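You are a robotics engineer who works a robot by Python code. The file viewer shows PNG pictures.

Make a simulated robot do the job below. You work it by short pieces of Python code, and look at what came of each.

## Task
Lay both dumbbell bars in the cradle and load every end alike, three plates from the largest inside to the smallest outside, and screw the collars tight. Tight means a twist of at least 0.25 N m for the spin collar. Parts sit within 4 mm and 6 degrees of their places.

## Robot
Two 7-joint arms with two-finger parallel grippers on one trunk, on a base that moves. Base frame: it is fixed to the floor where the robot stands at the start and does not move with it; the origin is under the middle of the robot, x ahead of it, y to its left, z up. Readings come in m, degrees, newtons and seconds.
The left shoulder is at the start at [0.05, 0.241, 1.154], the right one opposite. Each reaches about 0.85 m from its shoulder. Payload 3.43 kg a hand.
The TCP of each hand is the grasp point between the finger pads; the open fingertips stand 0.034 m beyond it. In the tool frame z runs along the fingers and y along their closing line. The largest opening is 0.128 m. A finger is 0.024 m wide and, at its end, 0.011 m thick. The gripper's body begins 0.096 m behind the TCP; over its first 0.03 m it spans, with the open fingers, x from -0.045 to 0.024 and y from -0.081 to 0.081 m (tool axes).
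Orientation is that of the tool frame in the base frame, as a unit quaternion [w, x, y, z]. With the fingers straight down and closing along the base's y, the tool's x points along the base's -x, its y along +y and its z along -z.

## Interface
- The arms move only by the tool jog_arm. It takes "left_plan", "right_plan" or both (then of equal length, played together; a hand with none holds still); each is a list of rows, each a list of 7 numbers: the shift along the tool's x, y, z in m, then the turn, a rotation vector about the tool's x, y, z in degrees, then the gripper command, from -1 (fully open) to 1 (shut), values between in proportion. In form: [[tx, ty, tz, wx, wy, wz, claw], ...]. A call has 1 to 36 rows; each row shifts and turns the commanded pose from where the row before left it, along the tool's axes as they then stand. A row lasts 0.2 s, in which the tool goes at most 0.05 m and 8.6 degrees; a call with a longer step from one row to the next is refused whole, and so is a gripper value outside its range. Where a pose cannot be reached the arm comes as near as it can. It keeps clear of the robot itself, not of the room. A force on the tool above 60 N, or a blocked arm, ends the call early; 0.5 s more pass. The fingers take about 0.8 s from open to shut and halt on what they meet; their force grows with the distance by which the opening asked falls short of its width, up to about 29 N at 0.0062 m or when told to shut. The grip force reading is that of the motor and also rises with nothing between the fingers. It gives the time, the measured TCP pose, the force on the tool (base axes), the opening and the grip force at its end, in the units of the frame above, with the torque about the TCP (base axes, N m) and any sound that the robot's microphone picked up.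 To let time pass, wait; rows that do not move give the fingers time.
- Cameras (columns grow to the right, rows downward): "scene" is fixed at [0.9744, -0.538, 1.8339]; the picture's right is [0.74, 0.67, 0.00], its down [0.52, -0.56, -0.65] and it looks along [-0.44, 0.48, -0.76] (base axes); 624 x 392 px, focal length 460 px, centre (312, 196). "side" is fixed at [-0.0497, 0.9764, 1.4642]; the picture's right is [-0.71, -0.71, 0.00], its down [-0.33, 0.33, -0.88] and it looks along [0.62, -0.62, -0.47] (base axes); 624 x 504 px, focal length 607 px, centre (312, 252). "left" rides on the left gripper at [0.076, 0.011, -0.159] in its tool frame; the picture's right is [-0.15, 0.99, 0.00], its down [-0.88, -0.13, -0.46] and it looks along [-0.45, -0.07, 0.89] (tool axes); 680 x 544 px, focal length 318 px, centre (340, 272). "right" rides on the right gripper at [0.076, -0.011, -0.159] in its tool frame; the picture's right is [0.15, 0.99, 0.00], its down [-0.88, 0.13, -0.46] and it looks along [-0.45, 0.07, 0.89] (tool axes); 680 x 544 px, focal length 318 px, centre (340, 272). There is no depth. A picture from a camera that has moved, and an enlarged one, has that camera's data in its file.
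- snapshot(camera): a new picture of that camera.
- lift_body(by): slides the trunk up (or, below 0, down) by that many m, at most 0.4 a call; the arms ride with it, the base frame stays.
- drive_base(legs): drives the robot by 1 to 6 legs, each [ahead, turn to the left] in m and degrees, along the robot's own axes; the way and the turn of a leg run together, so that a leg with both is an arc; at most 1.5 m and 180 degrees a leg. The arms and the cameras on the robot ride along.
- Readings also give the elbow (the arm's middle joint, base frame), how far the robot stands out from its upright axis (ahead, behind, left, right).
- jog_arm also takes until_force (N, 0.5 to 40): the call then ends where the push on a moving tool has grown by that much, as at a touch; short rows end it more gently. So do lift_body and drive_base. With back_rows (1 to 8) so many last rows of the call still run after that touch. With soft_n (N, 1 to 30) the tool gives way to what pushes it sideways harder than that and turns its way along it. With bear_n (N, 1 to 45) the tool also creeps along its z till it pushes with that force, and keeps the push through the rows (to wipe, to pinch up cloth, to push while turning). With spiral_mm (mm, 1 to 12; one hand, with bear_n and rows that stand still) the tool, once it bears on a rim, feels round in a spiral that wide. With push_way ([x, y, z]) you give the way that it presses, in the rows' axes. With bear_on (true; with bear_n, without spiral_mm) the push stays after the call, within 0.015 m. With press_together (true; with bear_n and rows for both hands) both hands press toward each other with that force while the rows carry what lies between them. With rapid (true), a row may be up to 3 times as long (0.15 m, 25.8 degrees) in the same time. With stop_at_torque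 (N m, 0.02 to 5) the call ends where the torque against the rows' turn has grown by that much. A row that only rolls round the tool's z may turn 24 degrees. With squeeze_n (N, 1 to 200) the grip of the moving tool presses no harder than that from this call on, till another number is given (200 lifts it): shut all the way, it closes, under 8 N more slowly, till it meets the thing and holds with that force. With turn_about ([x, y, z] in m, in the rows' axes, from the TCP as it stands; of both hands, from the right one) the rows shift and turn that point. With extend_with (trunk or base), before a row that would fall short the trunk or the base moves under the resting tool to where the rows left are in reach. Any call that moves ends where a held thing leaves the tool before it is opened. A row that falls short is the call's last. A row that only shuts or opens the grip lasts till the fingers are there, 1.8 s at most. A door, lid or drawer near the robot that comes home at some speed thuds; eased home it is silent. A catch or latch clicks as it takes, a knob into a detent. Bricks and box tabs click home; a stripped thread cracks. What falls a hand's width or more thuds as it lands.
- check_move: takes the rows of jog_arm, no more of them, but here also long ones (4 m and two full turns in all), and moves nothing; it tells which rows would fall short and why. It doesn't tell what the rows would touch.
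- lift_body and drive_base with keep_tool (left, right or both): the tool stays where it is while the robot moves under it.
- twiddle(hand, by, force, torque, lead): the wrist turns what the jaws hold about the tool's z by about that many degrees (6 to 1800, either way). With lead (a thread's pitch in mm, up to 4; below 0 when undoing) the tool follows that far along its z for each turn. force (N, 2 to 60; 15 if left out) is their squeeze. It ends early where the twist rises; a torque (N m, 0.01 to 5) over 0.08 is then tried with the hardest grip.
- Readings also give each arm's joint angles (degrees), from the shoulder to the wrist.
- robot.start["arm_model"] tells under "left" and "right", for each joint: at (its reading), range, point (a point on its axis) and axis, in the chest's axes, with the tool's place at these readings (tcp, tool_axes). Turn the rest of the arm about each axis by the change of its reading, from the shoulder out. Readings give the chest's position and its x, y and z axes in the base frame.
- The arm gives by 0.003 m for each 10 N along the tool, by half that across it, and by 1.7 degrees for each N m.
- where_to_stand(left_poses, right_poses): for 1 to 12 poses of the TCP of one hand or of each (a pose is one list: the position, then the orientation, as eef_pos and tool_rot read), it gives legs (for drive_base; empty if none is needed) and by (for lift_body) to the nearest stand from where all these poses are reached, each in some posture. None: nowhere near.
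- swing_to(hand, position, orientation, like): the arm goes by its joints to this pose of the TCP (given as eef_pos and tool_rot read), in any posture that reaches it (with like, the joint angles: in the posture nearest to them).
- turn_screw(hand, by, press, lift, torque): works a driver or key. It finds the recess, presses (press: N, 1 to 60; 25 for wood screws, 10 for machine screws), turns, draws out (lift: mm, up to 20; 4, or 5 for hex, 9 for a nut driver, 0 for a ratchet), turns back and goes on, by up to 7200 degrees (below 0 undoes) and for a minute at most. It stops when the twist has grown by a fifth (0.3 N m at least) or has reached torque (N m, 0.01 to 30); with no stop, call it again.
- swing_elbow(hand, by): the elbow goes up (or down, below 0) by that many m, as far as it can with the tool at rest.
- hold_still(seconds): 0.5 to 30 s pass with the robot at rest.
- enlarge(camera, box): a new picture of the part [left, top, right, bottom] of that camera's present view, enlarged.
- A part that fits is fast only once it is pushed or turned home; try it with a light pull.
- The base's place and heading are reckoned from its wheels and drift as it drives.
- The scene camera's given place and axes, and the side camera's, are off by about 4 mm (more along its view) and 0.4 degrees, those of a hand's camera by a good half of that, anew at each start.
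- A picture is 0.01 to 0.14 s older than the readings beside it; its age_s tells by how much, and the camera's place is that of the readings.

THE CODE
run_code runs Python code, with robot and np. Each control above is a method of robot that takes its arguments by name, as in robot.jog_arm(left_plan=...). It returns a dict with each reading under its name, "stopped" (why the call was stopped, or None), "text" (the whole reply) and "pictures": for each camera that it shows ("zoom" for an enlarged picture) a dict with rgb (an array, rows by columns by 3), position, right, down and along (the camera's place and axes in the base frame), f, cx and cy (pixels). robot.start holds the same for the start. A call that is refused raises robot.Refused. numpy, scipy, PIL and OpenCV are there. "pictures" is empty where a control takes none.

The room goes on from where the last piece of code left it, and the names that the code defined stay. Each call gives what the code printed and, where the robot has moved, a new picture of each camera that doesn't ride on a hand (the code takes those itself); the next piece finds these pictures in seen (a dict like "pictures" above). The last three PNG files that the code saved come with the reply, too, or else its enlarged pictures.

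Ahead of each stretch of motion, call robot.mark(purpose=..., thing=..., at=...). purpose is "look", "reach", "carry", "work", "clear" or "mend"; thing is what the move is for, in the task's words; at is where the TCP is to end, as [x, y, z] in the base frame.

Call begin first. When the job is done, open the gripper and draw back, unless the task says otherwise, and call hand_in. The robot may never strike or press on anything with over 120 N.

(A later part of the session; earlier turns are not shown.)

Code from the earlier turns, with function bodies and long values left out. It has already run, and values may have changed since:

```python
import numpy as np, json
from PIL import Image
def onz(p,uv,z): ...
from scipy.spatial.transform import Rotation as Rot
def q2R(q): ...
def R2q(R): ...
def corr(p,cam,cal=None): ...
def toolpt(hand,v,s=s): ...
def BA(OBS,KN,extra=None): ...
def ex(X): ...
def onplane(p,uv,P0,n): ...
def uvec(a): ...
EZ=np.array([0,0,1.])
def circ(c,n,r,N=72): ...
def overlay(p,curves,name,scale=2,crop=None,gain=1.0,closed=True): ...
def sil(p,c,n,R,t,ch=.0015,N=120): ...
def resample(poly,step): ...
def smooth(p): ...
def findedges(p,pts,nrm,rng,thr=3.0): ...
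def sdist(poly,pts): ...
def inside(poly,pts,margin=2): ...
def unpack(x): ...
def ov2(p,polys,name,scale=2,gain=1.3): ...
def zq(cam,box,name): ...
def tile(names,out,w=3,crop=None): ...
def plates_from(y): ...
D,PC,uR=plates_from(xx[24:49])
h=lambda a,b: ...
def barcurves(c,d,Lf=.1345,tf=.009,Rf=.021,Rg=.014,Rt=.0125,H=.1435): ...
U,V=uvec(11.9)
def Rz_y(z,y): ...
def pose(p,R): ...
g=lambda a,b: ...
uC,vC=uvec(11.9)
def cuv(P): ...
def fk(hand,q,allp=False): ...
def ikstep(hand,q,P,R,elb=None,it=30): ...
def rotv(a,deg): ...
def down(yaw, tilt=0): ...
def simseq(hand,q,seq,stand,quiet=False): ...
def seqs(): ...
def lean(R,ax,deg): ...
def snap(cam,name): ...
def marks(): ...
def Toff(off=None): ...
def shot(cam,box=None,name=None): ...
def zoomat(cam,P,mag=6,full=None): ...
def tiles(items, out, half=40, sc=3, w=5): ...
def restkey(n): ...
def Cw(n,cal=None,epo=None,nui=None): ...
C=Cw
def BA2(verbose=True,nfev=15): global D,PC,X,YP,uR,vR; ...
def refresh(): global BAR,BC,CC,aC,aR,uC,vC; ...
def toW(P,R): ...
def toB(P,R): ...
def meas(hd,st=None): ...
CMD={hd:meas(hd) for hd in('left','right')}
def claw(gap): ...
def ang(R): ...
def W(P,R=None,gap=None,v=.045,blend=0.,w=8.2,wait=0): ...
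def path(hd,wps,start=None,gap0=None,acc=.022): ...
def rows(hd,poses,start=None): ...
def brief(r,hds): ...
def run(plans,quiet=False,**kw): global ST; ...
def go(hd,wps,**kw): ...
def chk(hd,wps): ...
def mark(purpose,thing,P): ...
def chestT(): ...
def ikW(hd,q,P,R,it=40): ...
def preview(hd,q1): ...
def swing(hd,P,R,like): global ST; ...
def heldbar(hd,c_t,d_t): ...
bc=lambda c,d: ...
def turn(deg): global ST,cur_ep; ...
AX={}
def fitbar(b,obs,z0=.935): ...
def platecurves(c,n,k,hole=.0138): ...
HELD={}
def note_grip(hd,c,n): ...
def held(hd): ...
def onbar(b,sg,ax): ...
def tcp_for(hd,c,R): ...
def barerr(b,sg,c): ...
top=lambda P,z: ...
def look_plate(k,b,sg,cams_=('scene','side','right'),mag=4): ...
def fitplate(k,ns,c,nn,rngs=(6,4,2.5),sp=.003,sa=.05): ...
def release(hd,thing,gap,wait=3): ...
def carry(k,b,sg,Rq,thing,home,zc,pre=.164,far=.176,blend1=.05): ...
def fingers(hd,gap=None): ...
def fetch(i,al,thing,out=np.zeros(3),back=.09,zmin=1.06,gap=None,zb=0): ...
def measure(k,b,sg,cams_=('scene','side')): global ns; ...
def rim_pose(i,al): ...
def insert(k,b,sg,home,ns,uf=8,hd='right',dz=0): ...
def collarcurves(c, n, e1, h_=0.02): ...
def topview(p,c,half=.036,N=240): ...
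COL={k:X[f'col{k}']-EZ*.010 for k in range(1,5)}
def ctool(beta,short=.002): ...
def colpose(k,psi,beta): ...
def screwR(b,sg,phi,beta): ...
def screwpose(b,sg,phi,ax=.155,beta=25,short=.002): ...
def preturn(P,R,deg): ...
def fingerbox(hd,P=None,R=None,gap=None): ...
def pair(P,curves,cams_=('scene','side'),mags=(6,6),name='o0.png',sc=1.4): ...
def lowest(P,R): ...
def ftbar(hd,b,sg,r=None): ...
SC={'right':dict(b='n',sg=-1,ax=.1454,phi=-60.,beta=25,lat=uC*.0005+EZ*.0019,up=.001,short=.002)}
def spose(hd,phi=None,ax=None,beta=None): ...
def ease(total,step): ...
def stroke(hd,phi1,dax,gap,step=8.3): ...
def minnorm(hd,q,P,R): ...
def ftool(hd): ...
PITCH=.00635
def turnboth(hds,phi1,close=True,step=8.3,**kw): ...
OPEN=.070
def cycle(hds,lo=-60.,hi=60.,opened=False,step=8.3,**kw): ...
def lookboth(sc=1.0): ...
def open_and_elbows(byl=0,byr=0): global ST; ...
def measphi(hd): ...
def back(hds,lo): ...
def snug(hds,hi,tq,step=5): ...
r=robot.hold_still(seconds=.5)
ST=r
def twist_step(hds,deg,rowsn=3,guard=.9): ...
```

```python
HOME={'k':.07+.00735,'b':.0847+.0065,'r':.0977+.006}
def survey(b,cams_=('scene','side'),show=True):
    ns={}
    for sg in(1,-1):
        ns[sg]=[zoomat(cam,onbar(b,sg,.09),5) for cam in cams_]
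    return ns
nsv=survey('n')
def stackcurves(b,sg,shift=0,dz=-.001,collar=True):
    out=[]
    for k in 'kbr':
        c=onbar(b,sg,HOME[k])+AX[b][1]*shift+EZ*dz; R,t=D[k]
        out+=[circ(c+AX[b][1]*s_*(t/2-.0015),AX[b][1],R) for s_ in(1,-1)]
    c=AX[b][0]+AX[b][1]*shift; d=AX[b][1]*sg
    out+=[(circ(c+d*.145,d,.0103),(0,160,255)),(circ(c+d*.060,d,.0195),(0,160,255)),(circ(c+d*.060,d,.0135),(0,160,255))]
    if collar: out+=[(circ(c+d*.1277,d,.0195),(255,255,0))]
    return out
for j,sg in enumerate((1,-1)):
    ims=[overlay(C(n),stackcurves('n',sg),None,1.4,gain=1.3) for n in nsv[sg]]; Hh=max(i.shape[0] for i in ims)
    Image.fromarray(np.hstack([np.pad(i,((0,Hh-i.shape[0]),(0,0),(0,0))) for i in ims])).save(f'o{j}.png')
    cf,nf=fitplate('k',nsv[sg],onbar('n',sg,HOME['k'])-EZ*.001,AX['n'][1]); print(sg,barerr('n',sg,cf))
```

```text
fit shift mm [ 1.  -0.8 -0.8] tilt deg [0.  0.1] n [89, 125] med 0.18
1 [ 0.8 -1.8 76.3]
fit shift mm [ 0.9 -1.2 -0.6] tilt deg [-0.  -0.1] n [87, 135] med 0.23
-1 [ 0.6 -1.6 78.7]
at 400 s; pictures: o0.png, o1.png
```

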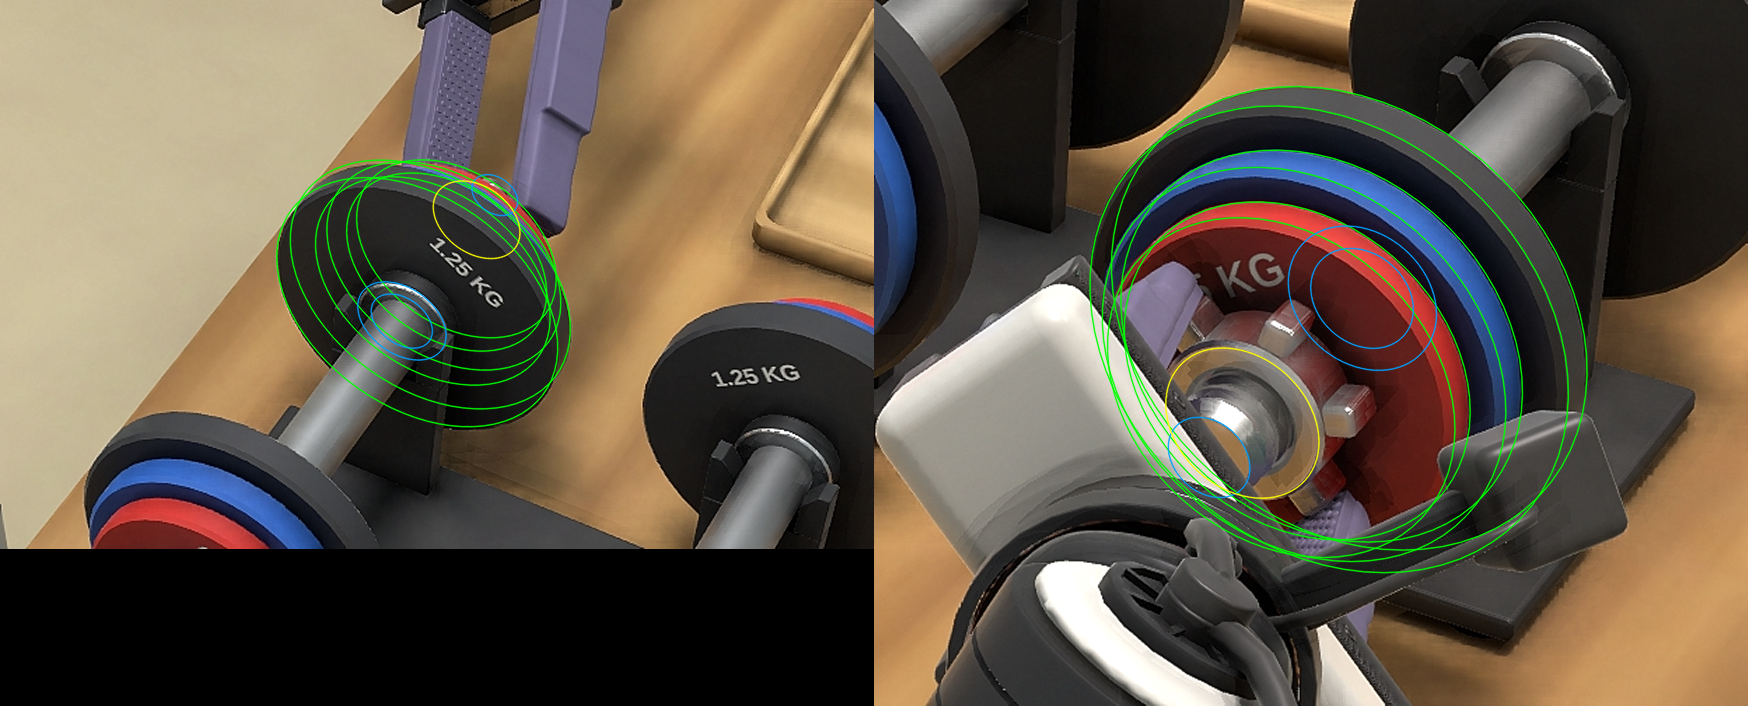

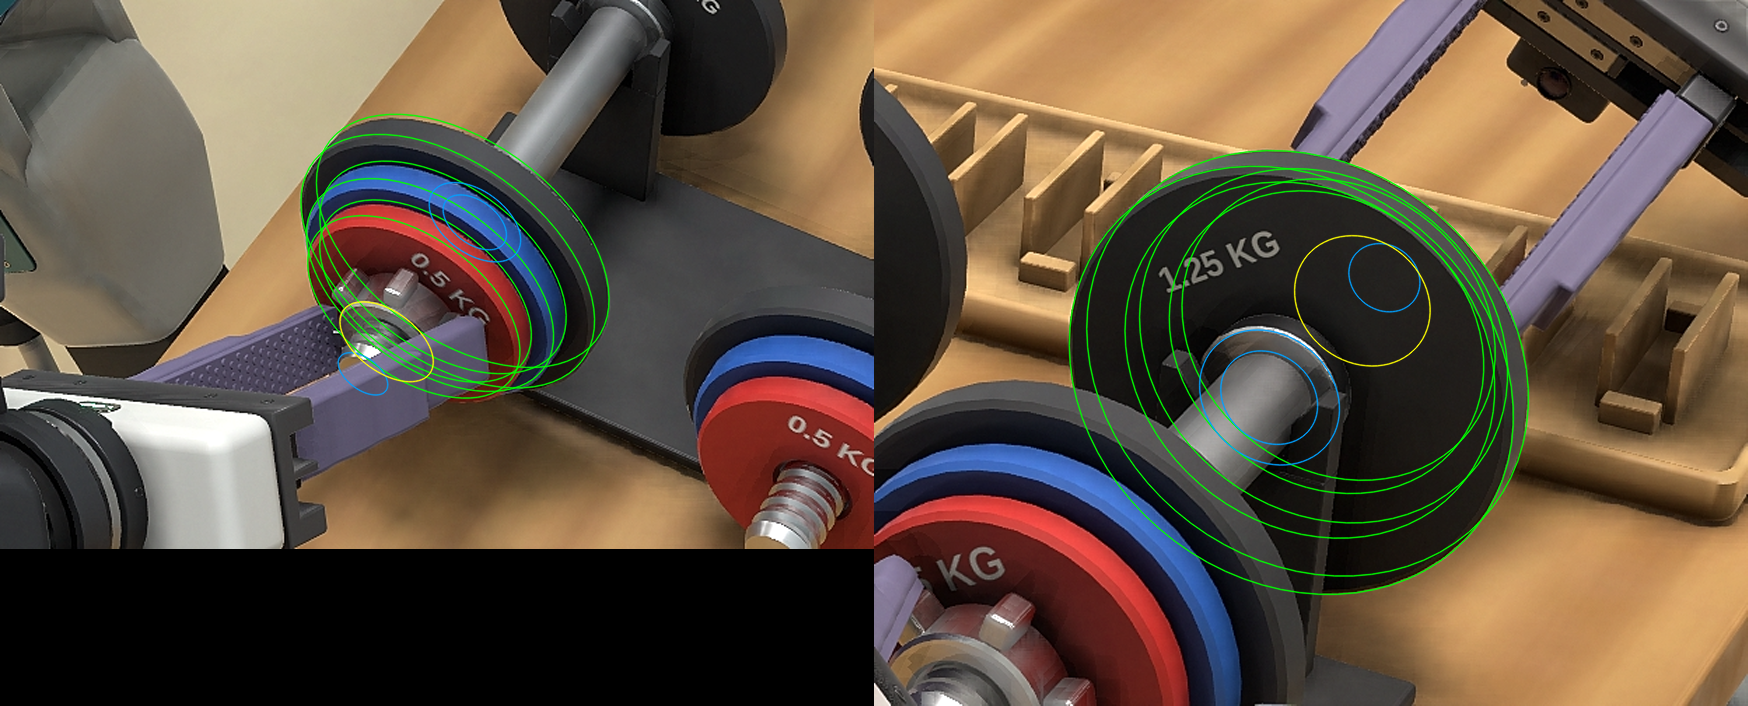

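```python
PkL,RkL=colpose(4,18.8,32); PkR,RkR=colpose(2,75.6,15); dturn=64
Pa,Ra=preturn(PkR-RkR[:,2]*.06+EZ*.115,RkR,dturn); print(Pa,ang(Ra@CMD['right'][1].T),ang(RkL@CMD['left'][1].T))
Pl,Rl=CMD['left']; Pr,Rr=CMD['right']
pl=[(Pl,Rl,.075)]+path('left',[W(Pl+vC*.035+EZ*.008,v=.015,blend=.01),W(Pl+vC*.075+EZ*.07,blend=.03),W(PkL-RkL[:,2]*.085,RkL,blend=.035),W(PkL-RkL[:,2]*.02,v=.015,wait=1)],gap0=.075)
pr=[(Pr,Rr,.075)]+path('right',[W(Pr-vC*.035+EZ*.008,v=.015,blend=.01),W(Pr-vC*.06+EZ*.08,blend=.03),W(Pa,Ra)],gap0=.075)
n=max(len(pl),len(pr)); pl+=[pl[-1]]*(n-len(pl)); pr+=[pr[-1]]*(n-len(pr))
print(n,min(lowest(p,R) for p,R,_ in pl),min(lowest(p,R) for p,R,_ in pr))
print(robot.check_move(left_plan=rows('left',pl),right_plan=rows('right',pr))['text'])
for hd,pp in(('left',pl),('right',pr)):
    q=ST[hd+'_joint angles']
    for i,(p,R,_) in enumerate(pp):
        q,el=minnorm(hd,q,p,R)
        if i%4==0 or i==n-1: print(hd,i,np.round(q),np.round([el@U,el@V,el[2]],2))
```

```text
[ 0.8026 -0.0735  1.0661] 102.60642699550328 98.53423447118341
24 0.9062566217316674 0.9359509848587659
every row is in reach
left 0 [   8.   70.  -29.  128.  -57.   30. -115.] [0.18 0.62 1.03]
left 4 [ -16.   84.    0.  127.  -30.   35. -133.] [0.16 0.63 1.11]
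left 8 [ -34.  110.   22.  107.  -23.   45. -145.] [0.23 0.62 1.23]
left 12 [ -43.  129.   25.   87.  -32.   46. -156.] [0.3  0.57 1.28]
left 16 [ -53.  143.   23.   70.  -45.   38. -165.] [0.36 0.51 1.28]
left 20 [ -65.  148.   25.   57.  -46.   34. -169.] [0.4  0.49 1.24]
left 23 [ -71.  150.   28.   50.  -45.   35. -172.] [0.41 0.48 1.22]
right 0 [-10.  63.   4. 122. 121. -59.  90.] [ 0.17 -0.43  1.  ]
right 4 [-16.  67.  21. 119. 130. -68.  90.] [ 0.16 -0.44  1.03]
right 8 [ 46.  64. -23.  97. 117. -92.  83.] [ 0.29 -0.43  1.06]
right 12 [  75.   46.  -38.   74.   91. -111.   57.] [ 0.39 -0.36  1.1 ]
right 16 [  90.   34.  -53.   55.   68. -107.   24.] [ 0.44 -0.31  1.15]
right 20 [  92.   31.  -56.   51.   64. -103.   15.] [ 0.45 -0.3   1.16]
right 23 [  92.   31.  -56.   51.   64. -103.   15.] [ 0.45 -0.3   1.16]
at 400 s; pictures: scene, side
```

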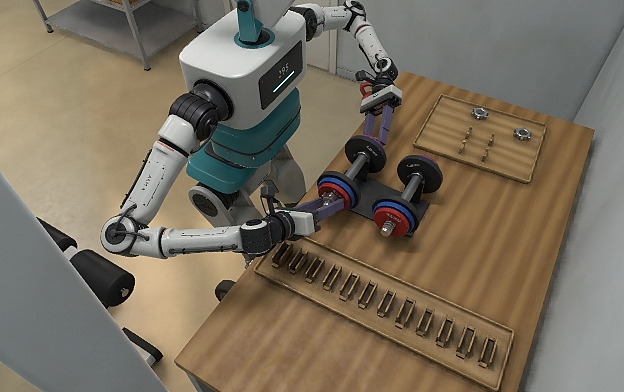

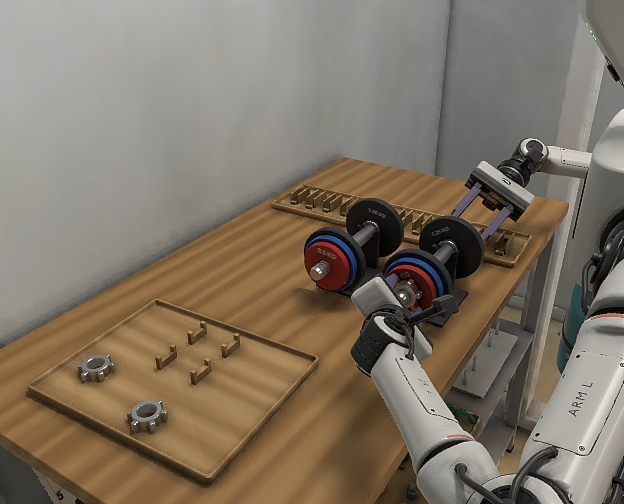

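```python
P1,R1=spose('left',20,.16); P2,R2=spose('left',0,.19); 
Rm=Rot.from_rotvec(Rot.from_matrix(RkL@R2.T).as_rotvec()*.15).as_matrix()@R2
pl=[(Pl,Rl,.075)]+path('left',[W(P1,R1,v=.015,blend=.01),W(P2+uC*.09+EZ*.035+vC*.02,Rm,blend=.03),W(PkL-RkL[:,2]*.075,RkL,blend=.03),W(PkL-RkL[:,2]*.02,v=.015,wait=1)],gap0=.075)
pr=[(Pr,Rr,.075)]+path('right',[W(Pr-vC*.035+EZ*.008,v=.015,blend=.01),W(Pr-vC*.06+EZ*.06+uC*.04,blend=.03),W(Pa,Ra)],gap0=.075)
n=max(len(pl),len(pr)); pl+=[pl[-1]]*(n-len(pl)); pr+=[pr[-1]]*(n-len(pr))
print(n,min(lowest(p,R) for p,R,_ in pl),min(lowest(p,R) for p,R,_ in pr))
print(robot.check_move(left_plan=rows('left',pl),right_plan=rows('right',pr))['text'])
def tipuv(p,R): t=p+R[:,2]*.034; return np.round([t@U,t@V,t[2]],3)
for hd,pp in(('left',pl),('right',pr)):
    q=ST[hd+'_joint angles']
    for i,(p,R,_) in enumerate(pp):
        q,el=minnorm(hd,q,p,R)
        if i%3==0 or i==n-1: print(hd,i,np.round(q),np.round([el@U,el@V,el[2]],2),tipuv(p,R))
```

```text
26 0.9062566217316674 0.9359509848587659
every row is in reach
left 0 [   8.   70.  -29.  128.  -57.   30. -115.] [0.18 0.62 1.03] [0.493 0.176 0.932]
left 3 [  16.   73.  -31.  123.  -52.   42. -100.] [0.19 0.62 1.05] [0.491 0.201 0.931]
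left 6 [ 45.  60. -39. 100. -59.  76. -78.] [0.28 0.59 1.04] [0.552 0.252 0.95 ]
left 9 [ 64.  49. -45.  79. -73.  96. -91.] [0.35 0.56 1.06] [0.615 0.312 0.95 ]
left 12 [  73.   45.  -51.   69.  -88.   99. -113.] [0.37 0.54 1.09] [0.667 0.37  0.939]
left 15 [  77.   44.  -56.   65. -101.   94. -134.] [0.38 0.53 1.1 ] [0.721 0.429 0.932]
left 18 [  78.   45.  -59.   64. -113.   82. -152.] [0.38 0.54 1.1 ] [0.777 0.487 0.928]
left 21 [  76.   44.  -61.   61. -118.   70. -162.] [0.38 0.54 1.09] [0.815 0.518 0.914]
left 24 [  75.   39.  -62.   50. -118.   65. -166.] [0.4  0.51 1.09] [0.837 0.521 0.881]
left 25 [  75.   39.  -62.   50. -118.   65. -166.] [0.4  0.51 1.09] [0.837 0.521 0.881]
right 0 [-10.  63.   4. 122. 121. -59.  90.] [ 0.17 -0.43  1.  ] [ 0.489 -0.063  0.932]
right 3 [-13.  65.  12. 117. 126. -65.  87.] [ 0.17 -0.44  1.01] [ 0.496 -0.102  0.949]
right 6 [ 28.  68. -14. 102. 125. -79.  86.] [ 0.25 -0.44  1.04] [ 0.557 -0.135  0.995]
right 9 [  58.   54.  -29.   85.  107. -100.   75.] [ 0.34 -0.4   1.06] [ 0.613 -0.16   1.002]
right 12 [  76.   44.  -40.   69.   89. -110.   54.] [ 0.4  -0.35  1.1 ] [ 0.672 -0.188  1.011]
right 15 [  87.   36.  -50.   57.   73. -109.   30.] [ 0.43 -0.32  1.14] [ 0.734 -0.217  1.023]
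right 18 [  92.   31.  -57.   51.   64. -103.   15.] [ 0.44 -0.3   1.16] [ 0.779 -0.237  1.033]
right 21 [  92.   31.  -57.   51.   64. -103.   15.] [ 0.44 -0.3   1.16] [ 0.779 -0.237  1.033]
right 24 [  92.   31.  -57.   51.   64. -103.   15.] [ 0.44 -0.3   1.16] [ 0.779 -0.237  1.033]
right 25 [  92.   31.  -57.   51.   64. -103.   15.] [ 0.44 -0.3   1.16] [ 0.779 -0.237  1.033]
at 400 s; pictures: scene, side
```

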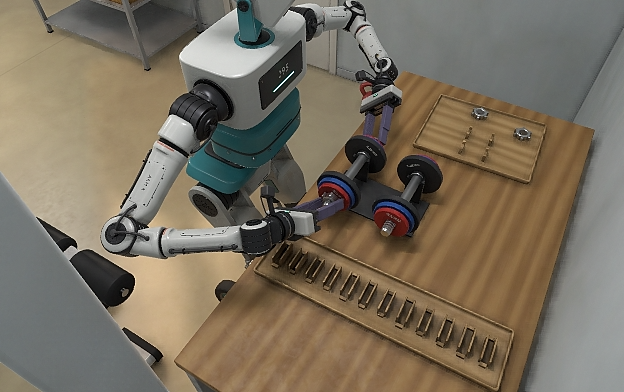

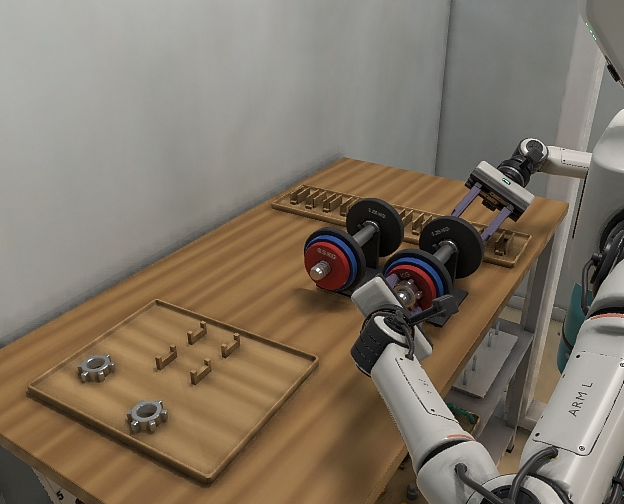

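```python
for i,(a,b) in enumerate(zip(pl,pr)):
    print(i,np.round(a[0],3),np.round(a[1][:,2],2),round(a[2],3),'|',np.round(b[0],3),np.round(b[1][:,2],2),round(b[2],3))
print(meas('left')[0],meas('right')[0],PkL,PkR,Pa,COL,AX)
print(ST['text'])
```

```text
0 [0.429 0.302 0.942] [ 0.49 -0.82 -0.29] 0.075 | [0.493 0.008 0.946] [-0.02  0.92 -0.39] 0.075
1 [0.429 0.306 0.942] [ 0.47 -0.83 -0.3 ] 0.075 | [ 0.495 -0.004  0.948] [-0.02  0.92 -0.39] 0.075
2 [0.427 0.315 0.942] [ 0.44 -0.83 -0.34] 0.075 | [ 0.498 -0.018  0.952] [-0.02  0.92 -0.39] 0.075
3 [0.426 0.327 0.943] [ 0.39 -0.84 -0.37] 0.075 | [ 0.507 -0.029  0.962] [-0.02  0.92 -0.39] 0.075
4 [0.426 0.337 0.944] [ 0.34 -0.85 -0.39] 0.075 | [ 0.53  -0.037  0.989] [-0.02  0.92 -0.39] 0.075
5 [0.451 0.362 0.955] [ 0.27 -0.84 -0.47] 0.075 | [ 0.556 -0.043  1.006] [-0.04  0.9  -0.43] 0.075
6 [0.482 0.388 0.969] [ 0.18 -0.82 -0.55] 0.075 | [ 0.575 -0.046  1.013] [-0.07  0.86 -0.51] 0.075
7 [0.508 0.415 0.977] [ 0.12 -0.77 -0.62] 0.075 | [ 0.595 -0.049  1.018] [-0.09  0.8  -0.59] 0.075
8 [0.521 0.434 0.977] [ 0.1  -0.71 -0.69] 0.075 | [ 0.616 -0.051  1.022] [-0.1   0.74 -0.66] 0.075
9 [0.534 0.454 0.975] [ 0.1  -0.65 -0.76] 0.075 | [ 0.636 -0.053  1.027] [-0.1   0.67 -0.73] 0.075
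10 [0.546 0.474 0.973] [ 0.1  -0.57 -0.81] 0.075 | [ 0.657 -0.056  1.032] [-0.09  0.6  -0.8 ] 0.075
11 [0.559 0.494 0.972] [ 0.11 -0.49 -0.86] 0.075 | [ 0.677 -0.058  1.037] [-0.07  0.52 -0.85] 0.075
12 [0.571 0.514 0.97 ] [ 0.13 -0.41 -0.9 ] 0.075 | [ 0.698 -0.061  1.041] [-0.04  0.44 -0.9 ] 0.075
13 [0.584 0.534 0.968] [ 0.16 -0.32 -0.93] 0.075 | [ 0.718 -0.063  1.046] [ 0.    0.36 -0.93] 0.075
14 [0.596 0.554 0.966] [ 0.2  -0.24 -0.95] 0.075 | [ 0.738 -0.066  1.051] [ 0.05  0.28 -0.96] 0.075
15 [0.609 0.574 0.964] [ 0.24 -0.16 -0.96] 0.075 | [ 0.759 -0.068  1.056] [ 0.11  0.2  -0.97] 0.075
16 [0.621 0.594 0.963] [ 0.29 -0.08 -0.95] 0.075 | [ 0.779 -0.071  1.061] [ 0.17  0.13 -0.98] 0.075
17 [0.634 0.614 0.961] [ 0.34  0.   -0.94] 0.075 | [ 0.796 -0.073  1.064] [ 0.23  0.07 -0.97] 0.075
18 [0.646 0.634 0.959] [ 0.4   0.07 -0.91] 0.075 | [ 0.803 -0.073  1.066] [ 0.25  0.05 -0.97] 0.075
19 [0.658 0.653 0.956] [ 0.46  0.13 -0.88] 0.075 | [ 0.803 -0.073  1.066] [ 0.25  0.05 -0.97] 0.075
20 [0.666 0.662 0.951] [ 0.5   0.17 -0.85] 0.075 | [ 0.803 -0.073  1.066] [ 0.25  0.05 -0.97] 0.075
21 [0.674 0.669 0.943] [ 0.5   0.17 -0.85] 0.075 | [ 0.803 -0.073  1.066] [ 0.25  0.05 -0.97] 0.075
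22 [0.682 0.673 0.932] [ 0.5   0.17 -0.85] 0.075 | [ 0.803 -0.073  1.066] [ 0.25  0.05 -0.97] 0.075
23 [0.689 0.675 0.919] [ 0.5   0.17 -0.85] 0.075 | [ 0.803 -0.073  1.066] [ 0.25  0.05 -0.97] 0.075
24 [0.695 0.677 0.909] [ 0.5   0.17 -0.85] 0.075 | [ 0.803 -0.073  1.066] [ 0.25  0.05 -0.97] 0.075
25 [0.695 0.677 0.909] [ 0.5   0.17 -0.85] 0.075 | [ 0.803 -0.073  1.066] [ 0.25  0.05 -0.97] 0.075
[0.4282 0.3023 0.9412] [0.4924 0.007  0.9449] [0.7049 0.6806 0.8924] [0.568  0.6802 0.8931] [ 0.8026 -0.0735  1.0661] {1: array([0.4862, 0.644 , 0.8642]), 2: array([0.5694, 0.6857, 0.8642]), 3: array([0.6468, 0.6576, 0.8642]), 4: array([0.7171, 0.6847, 0.8642])} {'n': (array([0.4653, 0.1554, 0.9344]), array([-0.206 ,  0.9786,  0.    ])), 'f': (array([0.6225, 0.1895, 0.9341]), array([-0.2103,  0.9776,  0.    ]))}
time_s: 399.6
left_eef_pos: [0.4303, 0.2983, 0.9412]
left_tool_rot: [-0.057, -0.474, 0.655, -0.585]
left_ft_force: [1.5, -1.0, -1.8]
left_mean force: [1.54, -1.08, -1.6]
left_ft_torque: [-0.18, 0.58, 0.09]
left_finger_gap: 0.0553
left_gripper_force: 28.8
left_joint angles: [8.9, 71.2, -29.5, 128.7, -58.1, 30.1, -112.2]
left_elbow: [0.0554, 0.6403, 1.0395]
right_eef_pos: [0.4919, 0.0025, 0.9449]
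right_tool_rot: [-0.282, 0.43, 0.716, 0.472]
right_ft_force: [-2.5, -0.8, -3.6]
right_mean force: [-1.9, -0.59, -3.28]
right_ft_torque: [-0.07, -0.54, 0.22]
right_finger_gap: 0.0553
right_gripper_force: 29.1
right_joint angles: [-10.3, 63.0, 4.3, 122.7, 119.4, -57.9, 89.0]
right_elbow: [0.2518, -0.3914, 1.0022]
left joints allow a turn about the tool's z of: [70.0, -360.0]
right joints allow a turn about the tool's z of: [100.0, -270.0]
trunk travel left (down, up): [-0.315, 0.086]
robot x, y, heading: [0.0899, 0.1013, 13.1]
stands out: [0.417, 0.28, 0.603, 0.591]
chest position: [0.0927, 0.104, 1.1429]
chest axes: [[0.9747, 0.2237, -0.0002], [-0.2237, 0.9747, 0.0002], [0.0002, -0.0001, 1.0]]
stops so far: 2
at 400 s; pictures: none, as the robot has not moved
```

```python
mark('reach','spin collar',PkL)
r=run({'left':pl,'right':pr})
print(pair(COL[4]+EZ*.025,fingerbox('left')+collarcurves(COL[4],EZ,np.array([np.cos(np.radians(48.8)),np.sin(np.radians(48.8)),0]),.018)))
print(pair(COL[4]+EZ*.02,fingerbox('left')+collarcurves(COL[4],EZ,np.array([np.cos(np.radians(48.8)),np.sin(np.radians(48.8)),0]),.018),cams_=('left',),mags=(3,),name='o1.png'))
print(meas('left')[0]-CMD['left'][0])
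```

```text
left t=406.2 at [0.6933 0.6802 0.9093] meas-cmd mm [-1.5  3.1 -0.1] deg [0.25 0.42 0.22] F [0.1, -0.1, -0.3] T [-0.03, 0.01, -0.03] gap 0.0756 grip 0.1 q [74.8, 39.3, -62.8, 50.1, -117.9, 64.7, -166.1] chest z 1.1446
right t=406.2 at [ 0.8003 -0.0755  1.0698] meas-cmd mm [-2.3 -2.   3.7] deg [-0.41 -0.98 -0.17] F [-0.1, 0.6, -0.8] T [-0.03, -0.03, 0.01] gap 0.0756 grip 0.1 q [94.1, 33.6, -63.1, 53.8, 68.7, -100.6, 17.6] chest z 1.1446
  >> left joints allow a turn about the tool's z of: [0.0, -350.0] | right joints allow a turn about the tool's z of: [160.0, -190.0]
['scene239', 'side241']
['left243']
[-0.0015  0.0031 -0.0001]
at 406 s; pictures: scene, side, o0.png, o1.png
```

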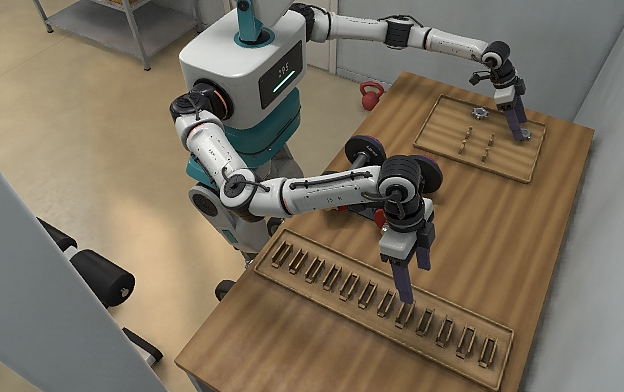

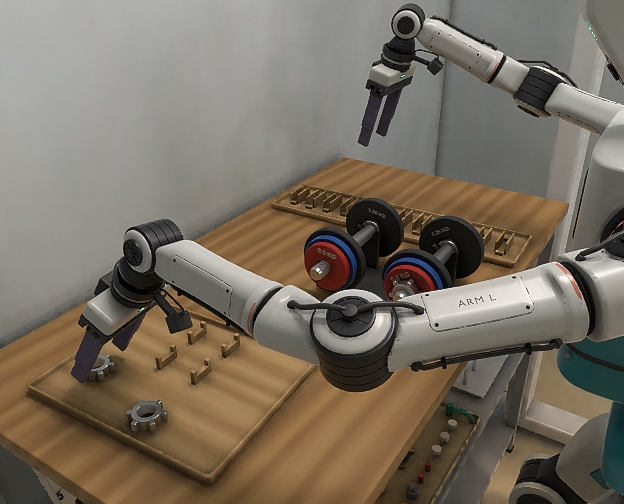

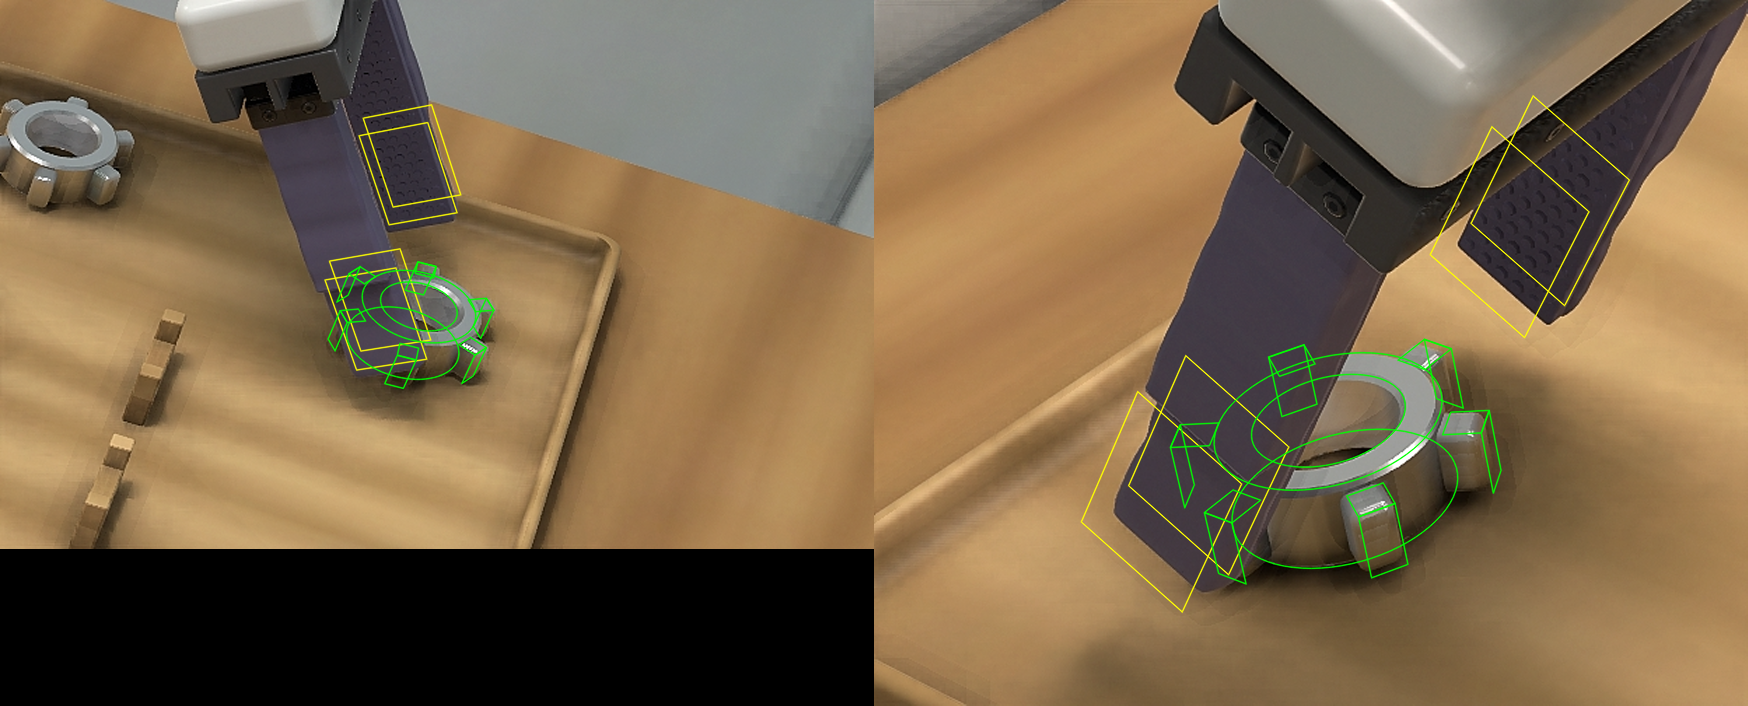

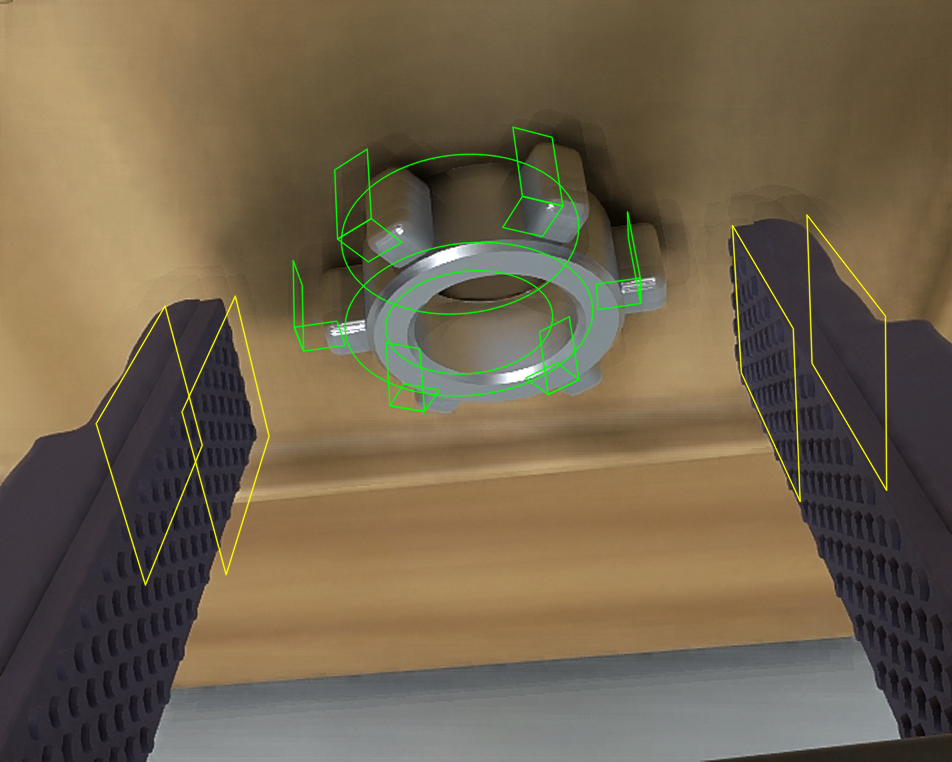

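```python
Pg=PkL+np.array([.0007,.0018,-.0015])
r=go('left',[W(Pg,v=.008),W(Pg,gap=0,wait=3)])
HELD['left']=[ctool(32),RkL.T@EZ]
c,cv=ftool('left'); print(c-COL[4])
pair(c,cv+fingerbox('left'),cams_=('side','left'),mags=(6,3),sc=1.2)
for ph in(-15,0,20,45,65):
    P,R=screwpose('f',1,ph,.166,32); print(ph,np.round(P,3),round(lowest(P,R),3),minnorm('left',np.array(ST['left_joint angles']),P,R) if ph==-15 else '')
```

```text
left t=408.3 at [0.7025 0.6834 0.892 ] meas-cmd mm [-3.1  1.   1.1] deg [0.49 0.46 0.18] F [1.4, -1.1, 2.7] T [0.02, -0.04, 0.02] gap 0.0555 grip 29.1 q [73.6, 35.7, -62.5, 42.6, -117.8, 60.5, -170.0] chest z 1.155
  >> left_mean force: [1.21, -0.76, 2.08] | right_mean force: [-0.28, 0.0, 0.03] | left joints allow a turn about the tool's z of: [0.0, -350.0]
[-0.0026  0.0031 -0.0005]
-15 [0.585 0.38  0.947] 0.954 (array([  805.3519,  -363.389 ,  -980.2359, -1040.7499,  -842.7348,   913.0055, -2504.4509]), array([0.3859, 0.4234, 1.1266]))
0 [0.582 0.379 0.947] 0.96 
20 [0.577 0.378 0.946] 0.951 
45 [0.573 0.377 0.943] 0.918 
65 [0.57  0.377 0.94 ] 0.893
at 408 s; pictures: scene, side, o0.png
```

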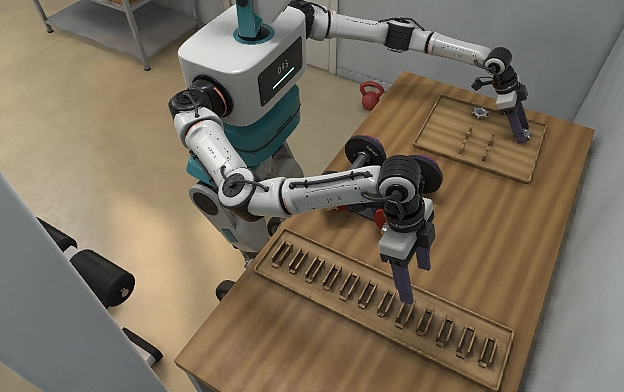

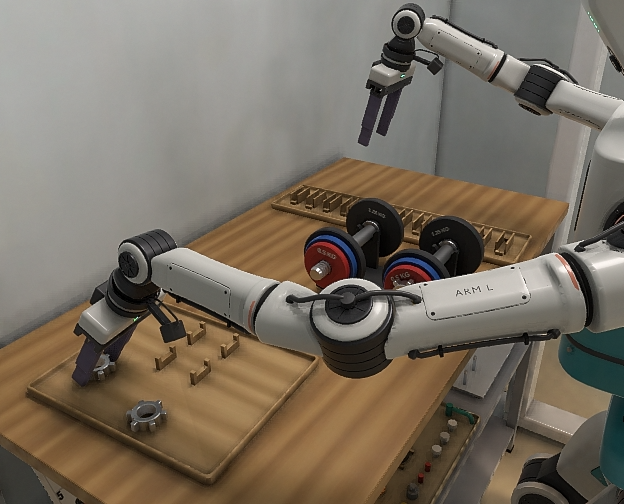

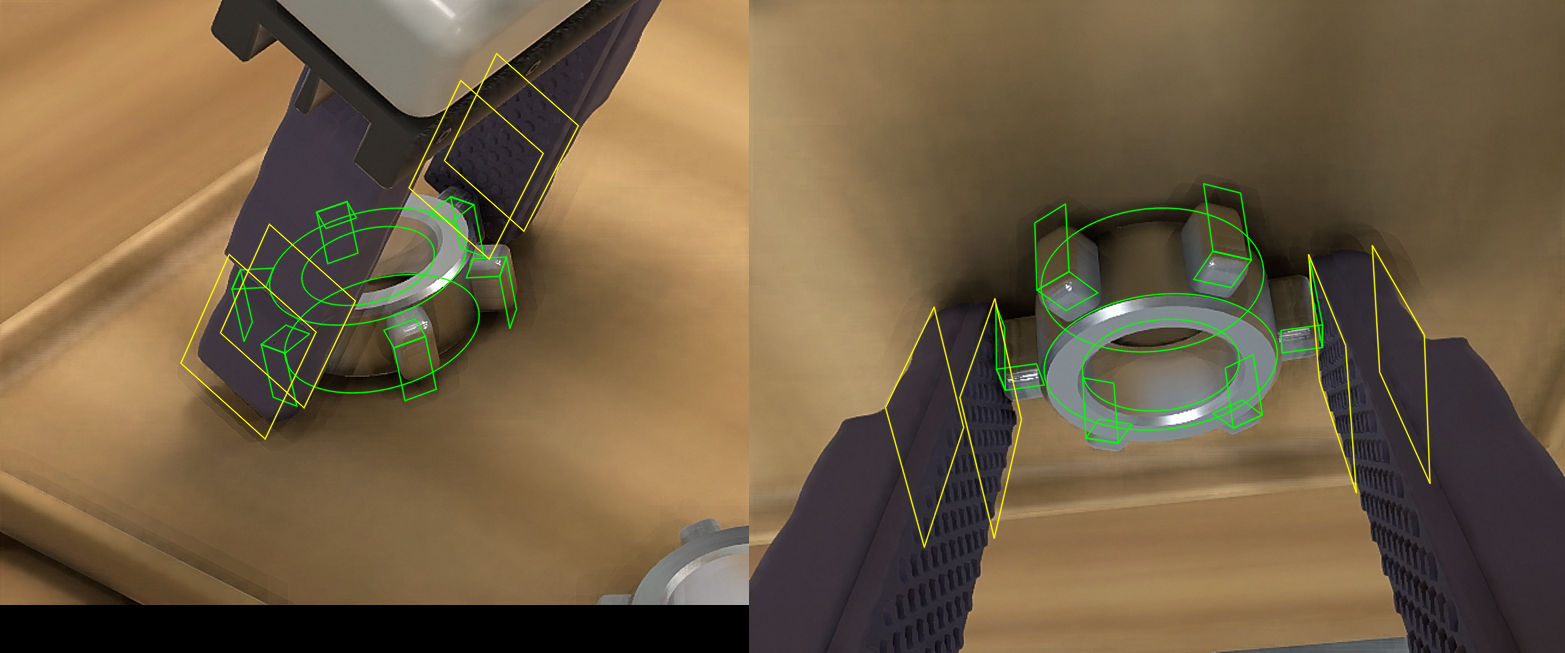

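```python
HELD['left']=[ctool(32)-np.array([.001,0,0]),RkL.T@EZ]
Ph,Rh=screwpose('f',1,-15,.215,32); Ph=Ph+EZ*.025
P0,R0=CMD['left']
wl=[W(P0+np.array([-.012,-.008,.04]),R0,v=.02,blend=.02),W(Ph,Rh,v=.04)]
chk('left',wl)
p=path('left',wl)
for a in p[::2]: print(np.round(a[0],3),np.round(a[1][:,2],2),round(lowest(a[0],a[1]),3),np.round(a[0]+a[1]@HELD['left'][0],3))
for ph in(-15,0,25,45,65):
    P,R=screwpose('f',1,ph,.145,32); q=path('left',wl+[W(P,R)]); q=[q[i] for i in np.linspace(0,len(q)-1,36).round().astype(int)]
    print(ph,robot.check_move(left_plan=rows('left',q))['text'][:300])
```

```text
19 rows; every row is in reach
[0.701 0.68  0.905] [ 0.5   0.17 -0.85] 0.974 [0.714 0.684 0.878]
[0.69  0.666 0.931] [ 0.47  0.16 -0.87] 1.0 [0.702 0.67  0.902]
[0.675 0.636 0.937] [ 0.33  0.06 -0.94] 1.012 [0.683 0.637 0.907]
[0.66  0.605 0.942] [ 0.2  -0.06 -0.98] 1.022 [0.664 0.601 0.912]
[0.645 0.573 0.948] [ 0.09 -0.21 -0.97] 1.025 [0.646 0.564 0.918]
[0.629 0.541 0.953] [ 0.01 -0.38 -0.93] 1.023 [0.629 0.527 0.925]
[0.614 0.509 0.958] [-0.03 -0.54 -0.84] 1.015 [0.613 0.491 0.934]
[0.599 0.478 0.963] [-0.03 -0.68 -0.73] 1.003 [0.598 0.455 0.943]
[0.583 0.446 0.969] [ 0.01 -0.8  -0.59] 0.987 [0.584 0.42  0.953]
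[0.575 0.428 0.972] [ 0.04 -0.86 -0.51] 0.979 [0.577 0.4   0.958]
-15 every row is in reach
0 every row is in reach
25 every row is in reach
45 every row is in reach
65 every row is in reach
at 408 s; pictures: scene, side
```

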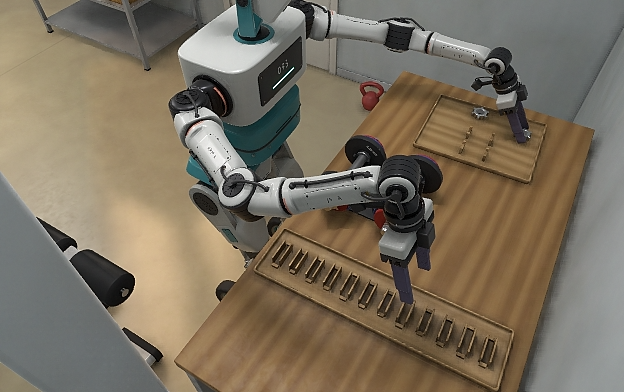

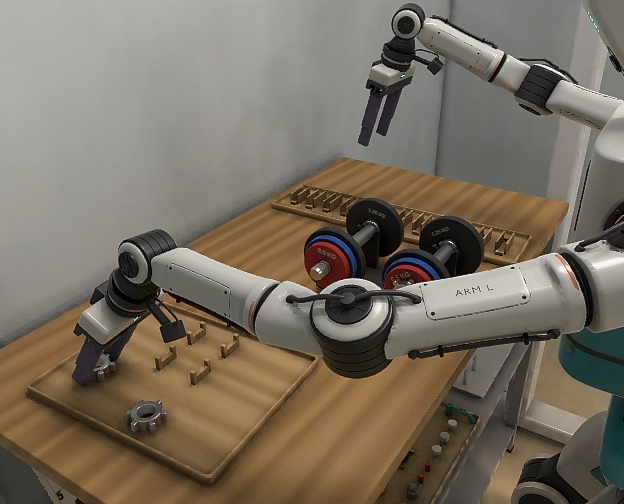

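```python
Ph,Rh=screwpose('f',1,-15,.21,32); Ph=Ph+EZ*.03
wl=[W(P0+np.array([-.02,-.02,.075]),R0,v=.03,blend=.035),W(Ph,Rh,v=.04)]
chk('left',wl)
mark('carry','spin collar',Ph)
r=go('left',wl)
print('right pre-turn', meas('right')[0], dturn)
print(lowest(*meas('left')), ST['left_elbow'], ST['right_elbow'], ST['stands out'])
P_,R_=preturn(*meas('right'),-dturn); print('right after turn',P_, PkR, np.round(Rot.from_matrix(R_@RkR.T).as_rotvec()*57.3,1))
```

```text
20 rows; every row is in reach
left t=413.5 at [0.5742 0.4246 0.9737] meas-cmd mm [-1.5  1.5 -2.9] deg [0.48 0.38 0.29] F [0.1, 0.0, -1.5] T [0.06, 0.02, 0.01] gap 0.0555 grip 29.2 q [59.9, 34.0, -33.1, 56.6, -72.5, 102.6, -62.6] chest z 1.1511
  >> left joints allow a turn about the tool's z of: [110.0, -240.0]
right pre-turn [ 0.8007 -0.0755  1.07  ] 64
0.9816722492784813 [0.2817, 0.5624, 1.0357] [0.4918, -0.2172, 1.18] [0.67, 0.28, 0.476, 0.468]
right after turn [0.5643 0.6618 1.07  ] [0.568  0.6802 0.8931] [ 0.7 -0.8 -0.2]
at 414 s; pictures: scene, side
```

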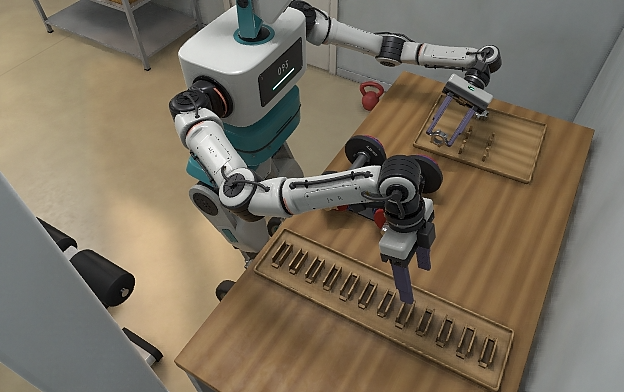

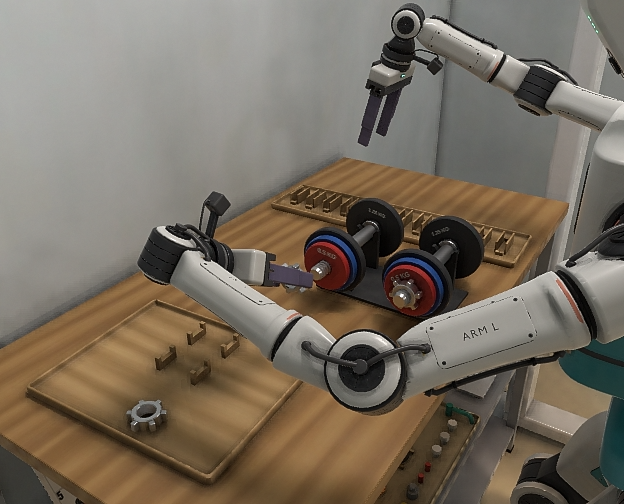

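```python
mark('reach','spin collar',PkR)
turn(64)
print(meas('right')[0],PkR)
wr=[W(PkR-RkR[:,2]*.024,RkR,v=.035)]
chk('right',wr)
print(pair(meas('right')[0],fingerbox('right'),mags=(4,4),sc=1.2))
```

```text
[0.0944, 0.1015, 75.5] [0.0929, 0.1031, 1.1511]
left t=416.7 at [0.0322 0.6786 0.9741] meas-cmd mm [0. 0. 0.] deg [0. 0. 0.] F [-0.3, 0.3, -1.5] T [0.0, 0.05, 0.01] gap 0.0555 grip 29.2 q [59.8, 34.1, -33.1, 57.1, -72.4, 102.5, -62.4] chest z 1.1511
right t=416.7 at [0.5789 0.6485 1.0695] meas-cmd mm [0. 0. 0.] deg [0. 0. 0.] F [0.3, 0.7, -0.2] T [0.06, 0.02, -0.02] gap 0.0756 grip 0.0 q [93.0, 33.9, -62.6, 54.6, 68.3, -100.1, 17.8] chest z 1.1511
[0.5789 0.6485 1.0695] [0.568  0.6802 0.8931]
6 rows; every row is in reach
['scene249', 'side251']
at 417 s; pictures: scene, side, o0.png
```

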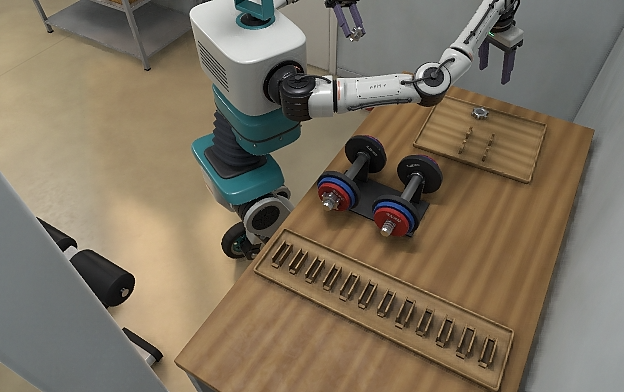

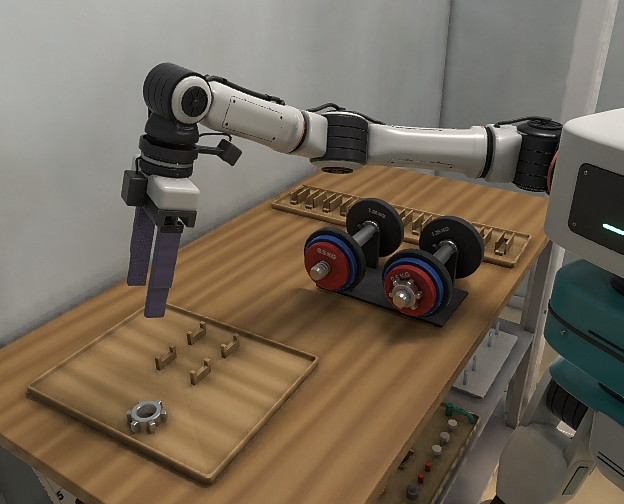

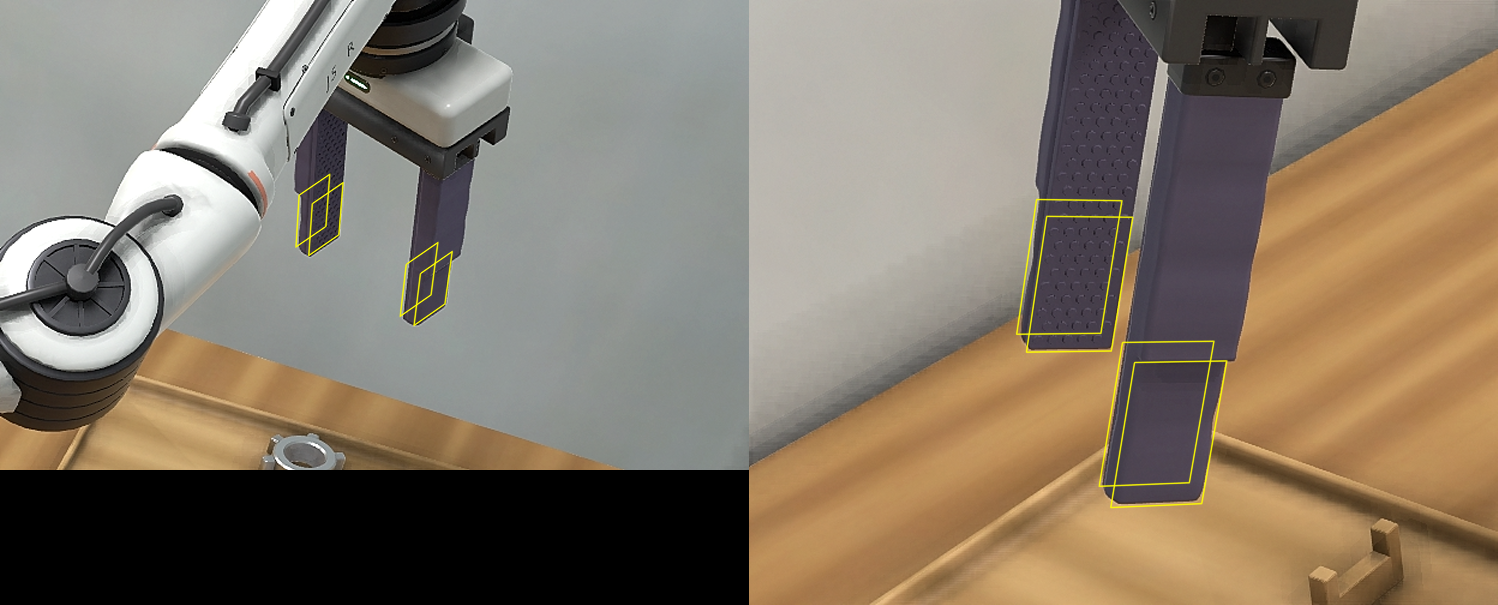

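```python
q=np.array(ST['right_joint angles'])
for p in path('right',wr):
    q,el=minnorm('right',q,p[0],p[1]); print(np.round(q),np.round(el,3))
if el[2]>1.075:
    r=go('right',wr); print(ST['right_elbow'])
    cv=collarcurves(COL[2],EZ,np.array([np.cos(np.radians(45.6)),np.sin(np.radians(45.6)),0]),.018)
    pair(COL[2]+EZ*.025,fingerbox('right')+cv,sc=1.2)
    pair(COL[2]+EZ*.015,fingerbox('right')+cv,cams_=('right',),mags=(3,),name='o1.png')
```

```text
[ 91.  34. -63.  55.  68. -99.  18.] [0.558 0.312 1.167]
[ 88.  34. -63.  56.  68. -96.  19.] [0.559 0.312 1.152]
[ 85.  34. -64.  56.  67. -93.  19.] [0.558 0.312 1.137]
[ 82.  34. -64.  56.  67. -89.  18.] [0.556 0.314 1.123]
[ 80.  33. -65.  54.  66. -86.  18.] [0.552 0.316 1.11 ]
[ 78.  32. -65.  53.  66. -85.  17.] [0.549 0.317 1.105]
right t=418.5 at [0.5673 0.674  0.9128] meas-cmd mm [ 0.8 -0.2 -3.5] deg [-0.04 -0.25  0.04] F [-0.5, -0.9, -0.6] T [-0.01, -0.01, 0.03] gap 0.0756 grip 0.1 q [77.3, 31.5, -62.9, 52.8, 64.3, -84.9, 17.0] chest z 1.1511
  >> right joints allow a turn about the tool's z of: [160.0, -190.0]
[0.5497, 0.3143, 1.099]
at 419 s; pictures: scene, side, o0.png, o1.png
```

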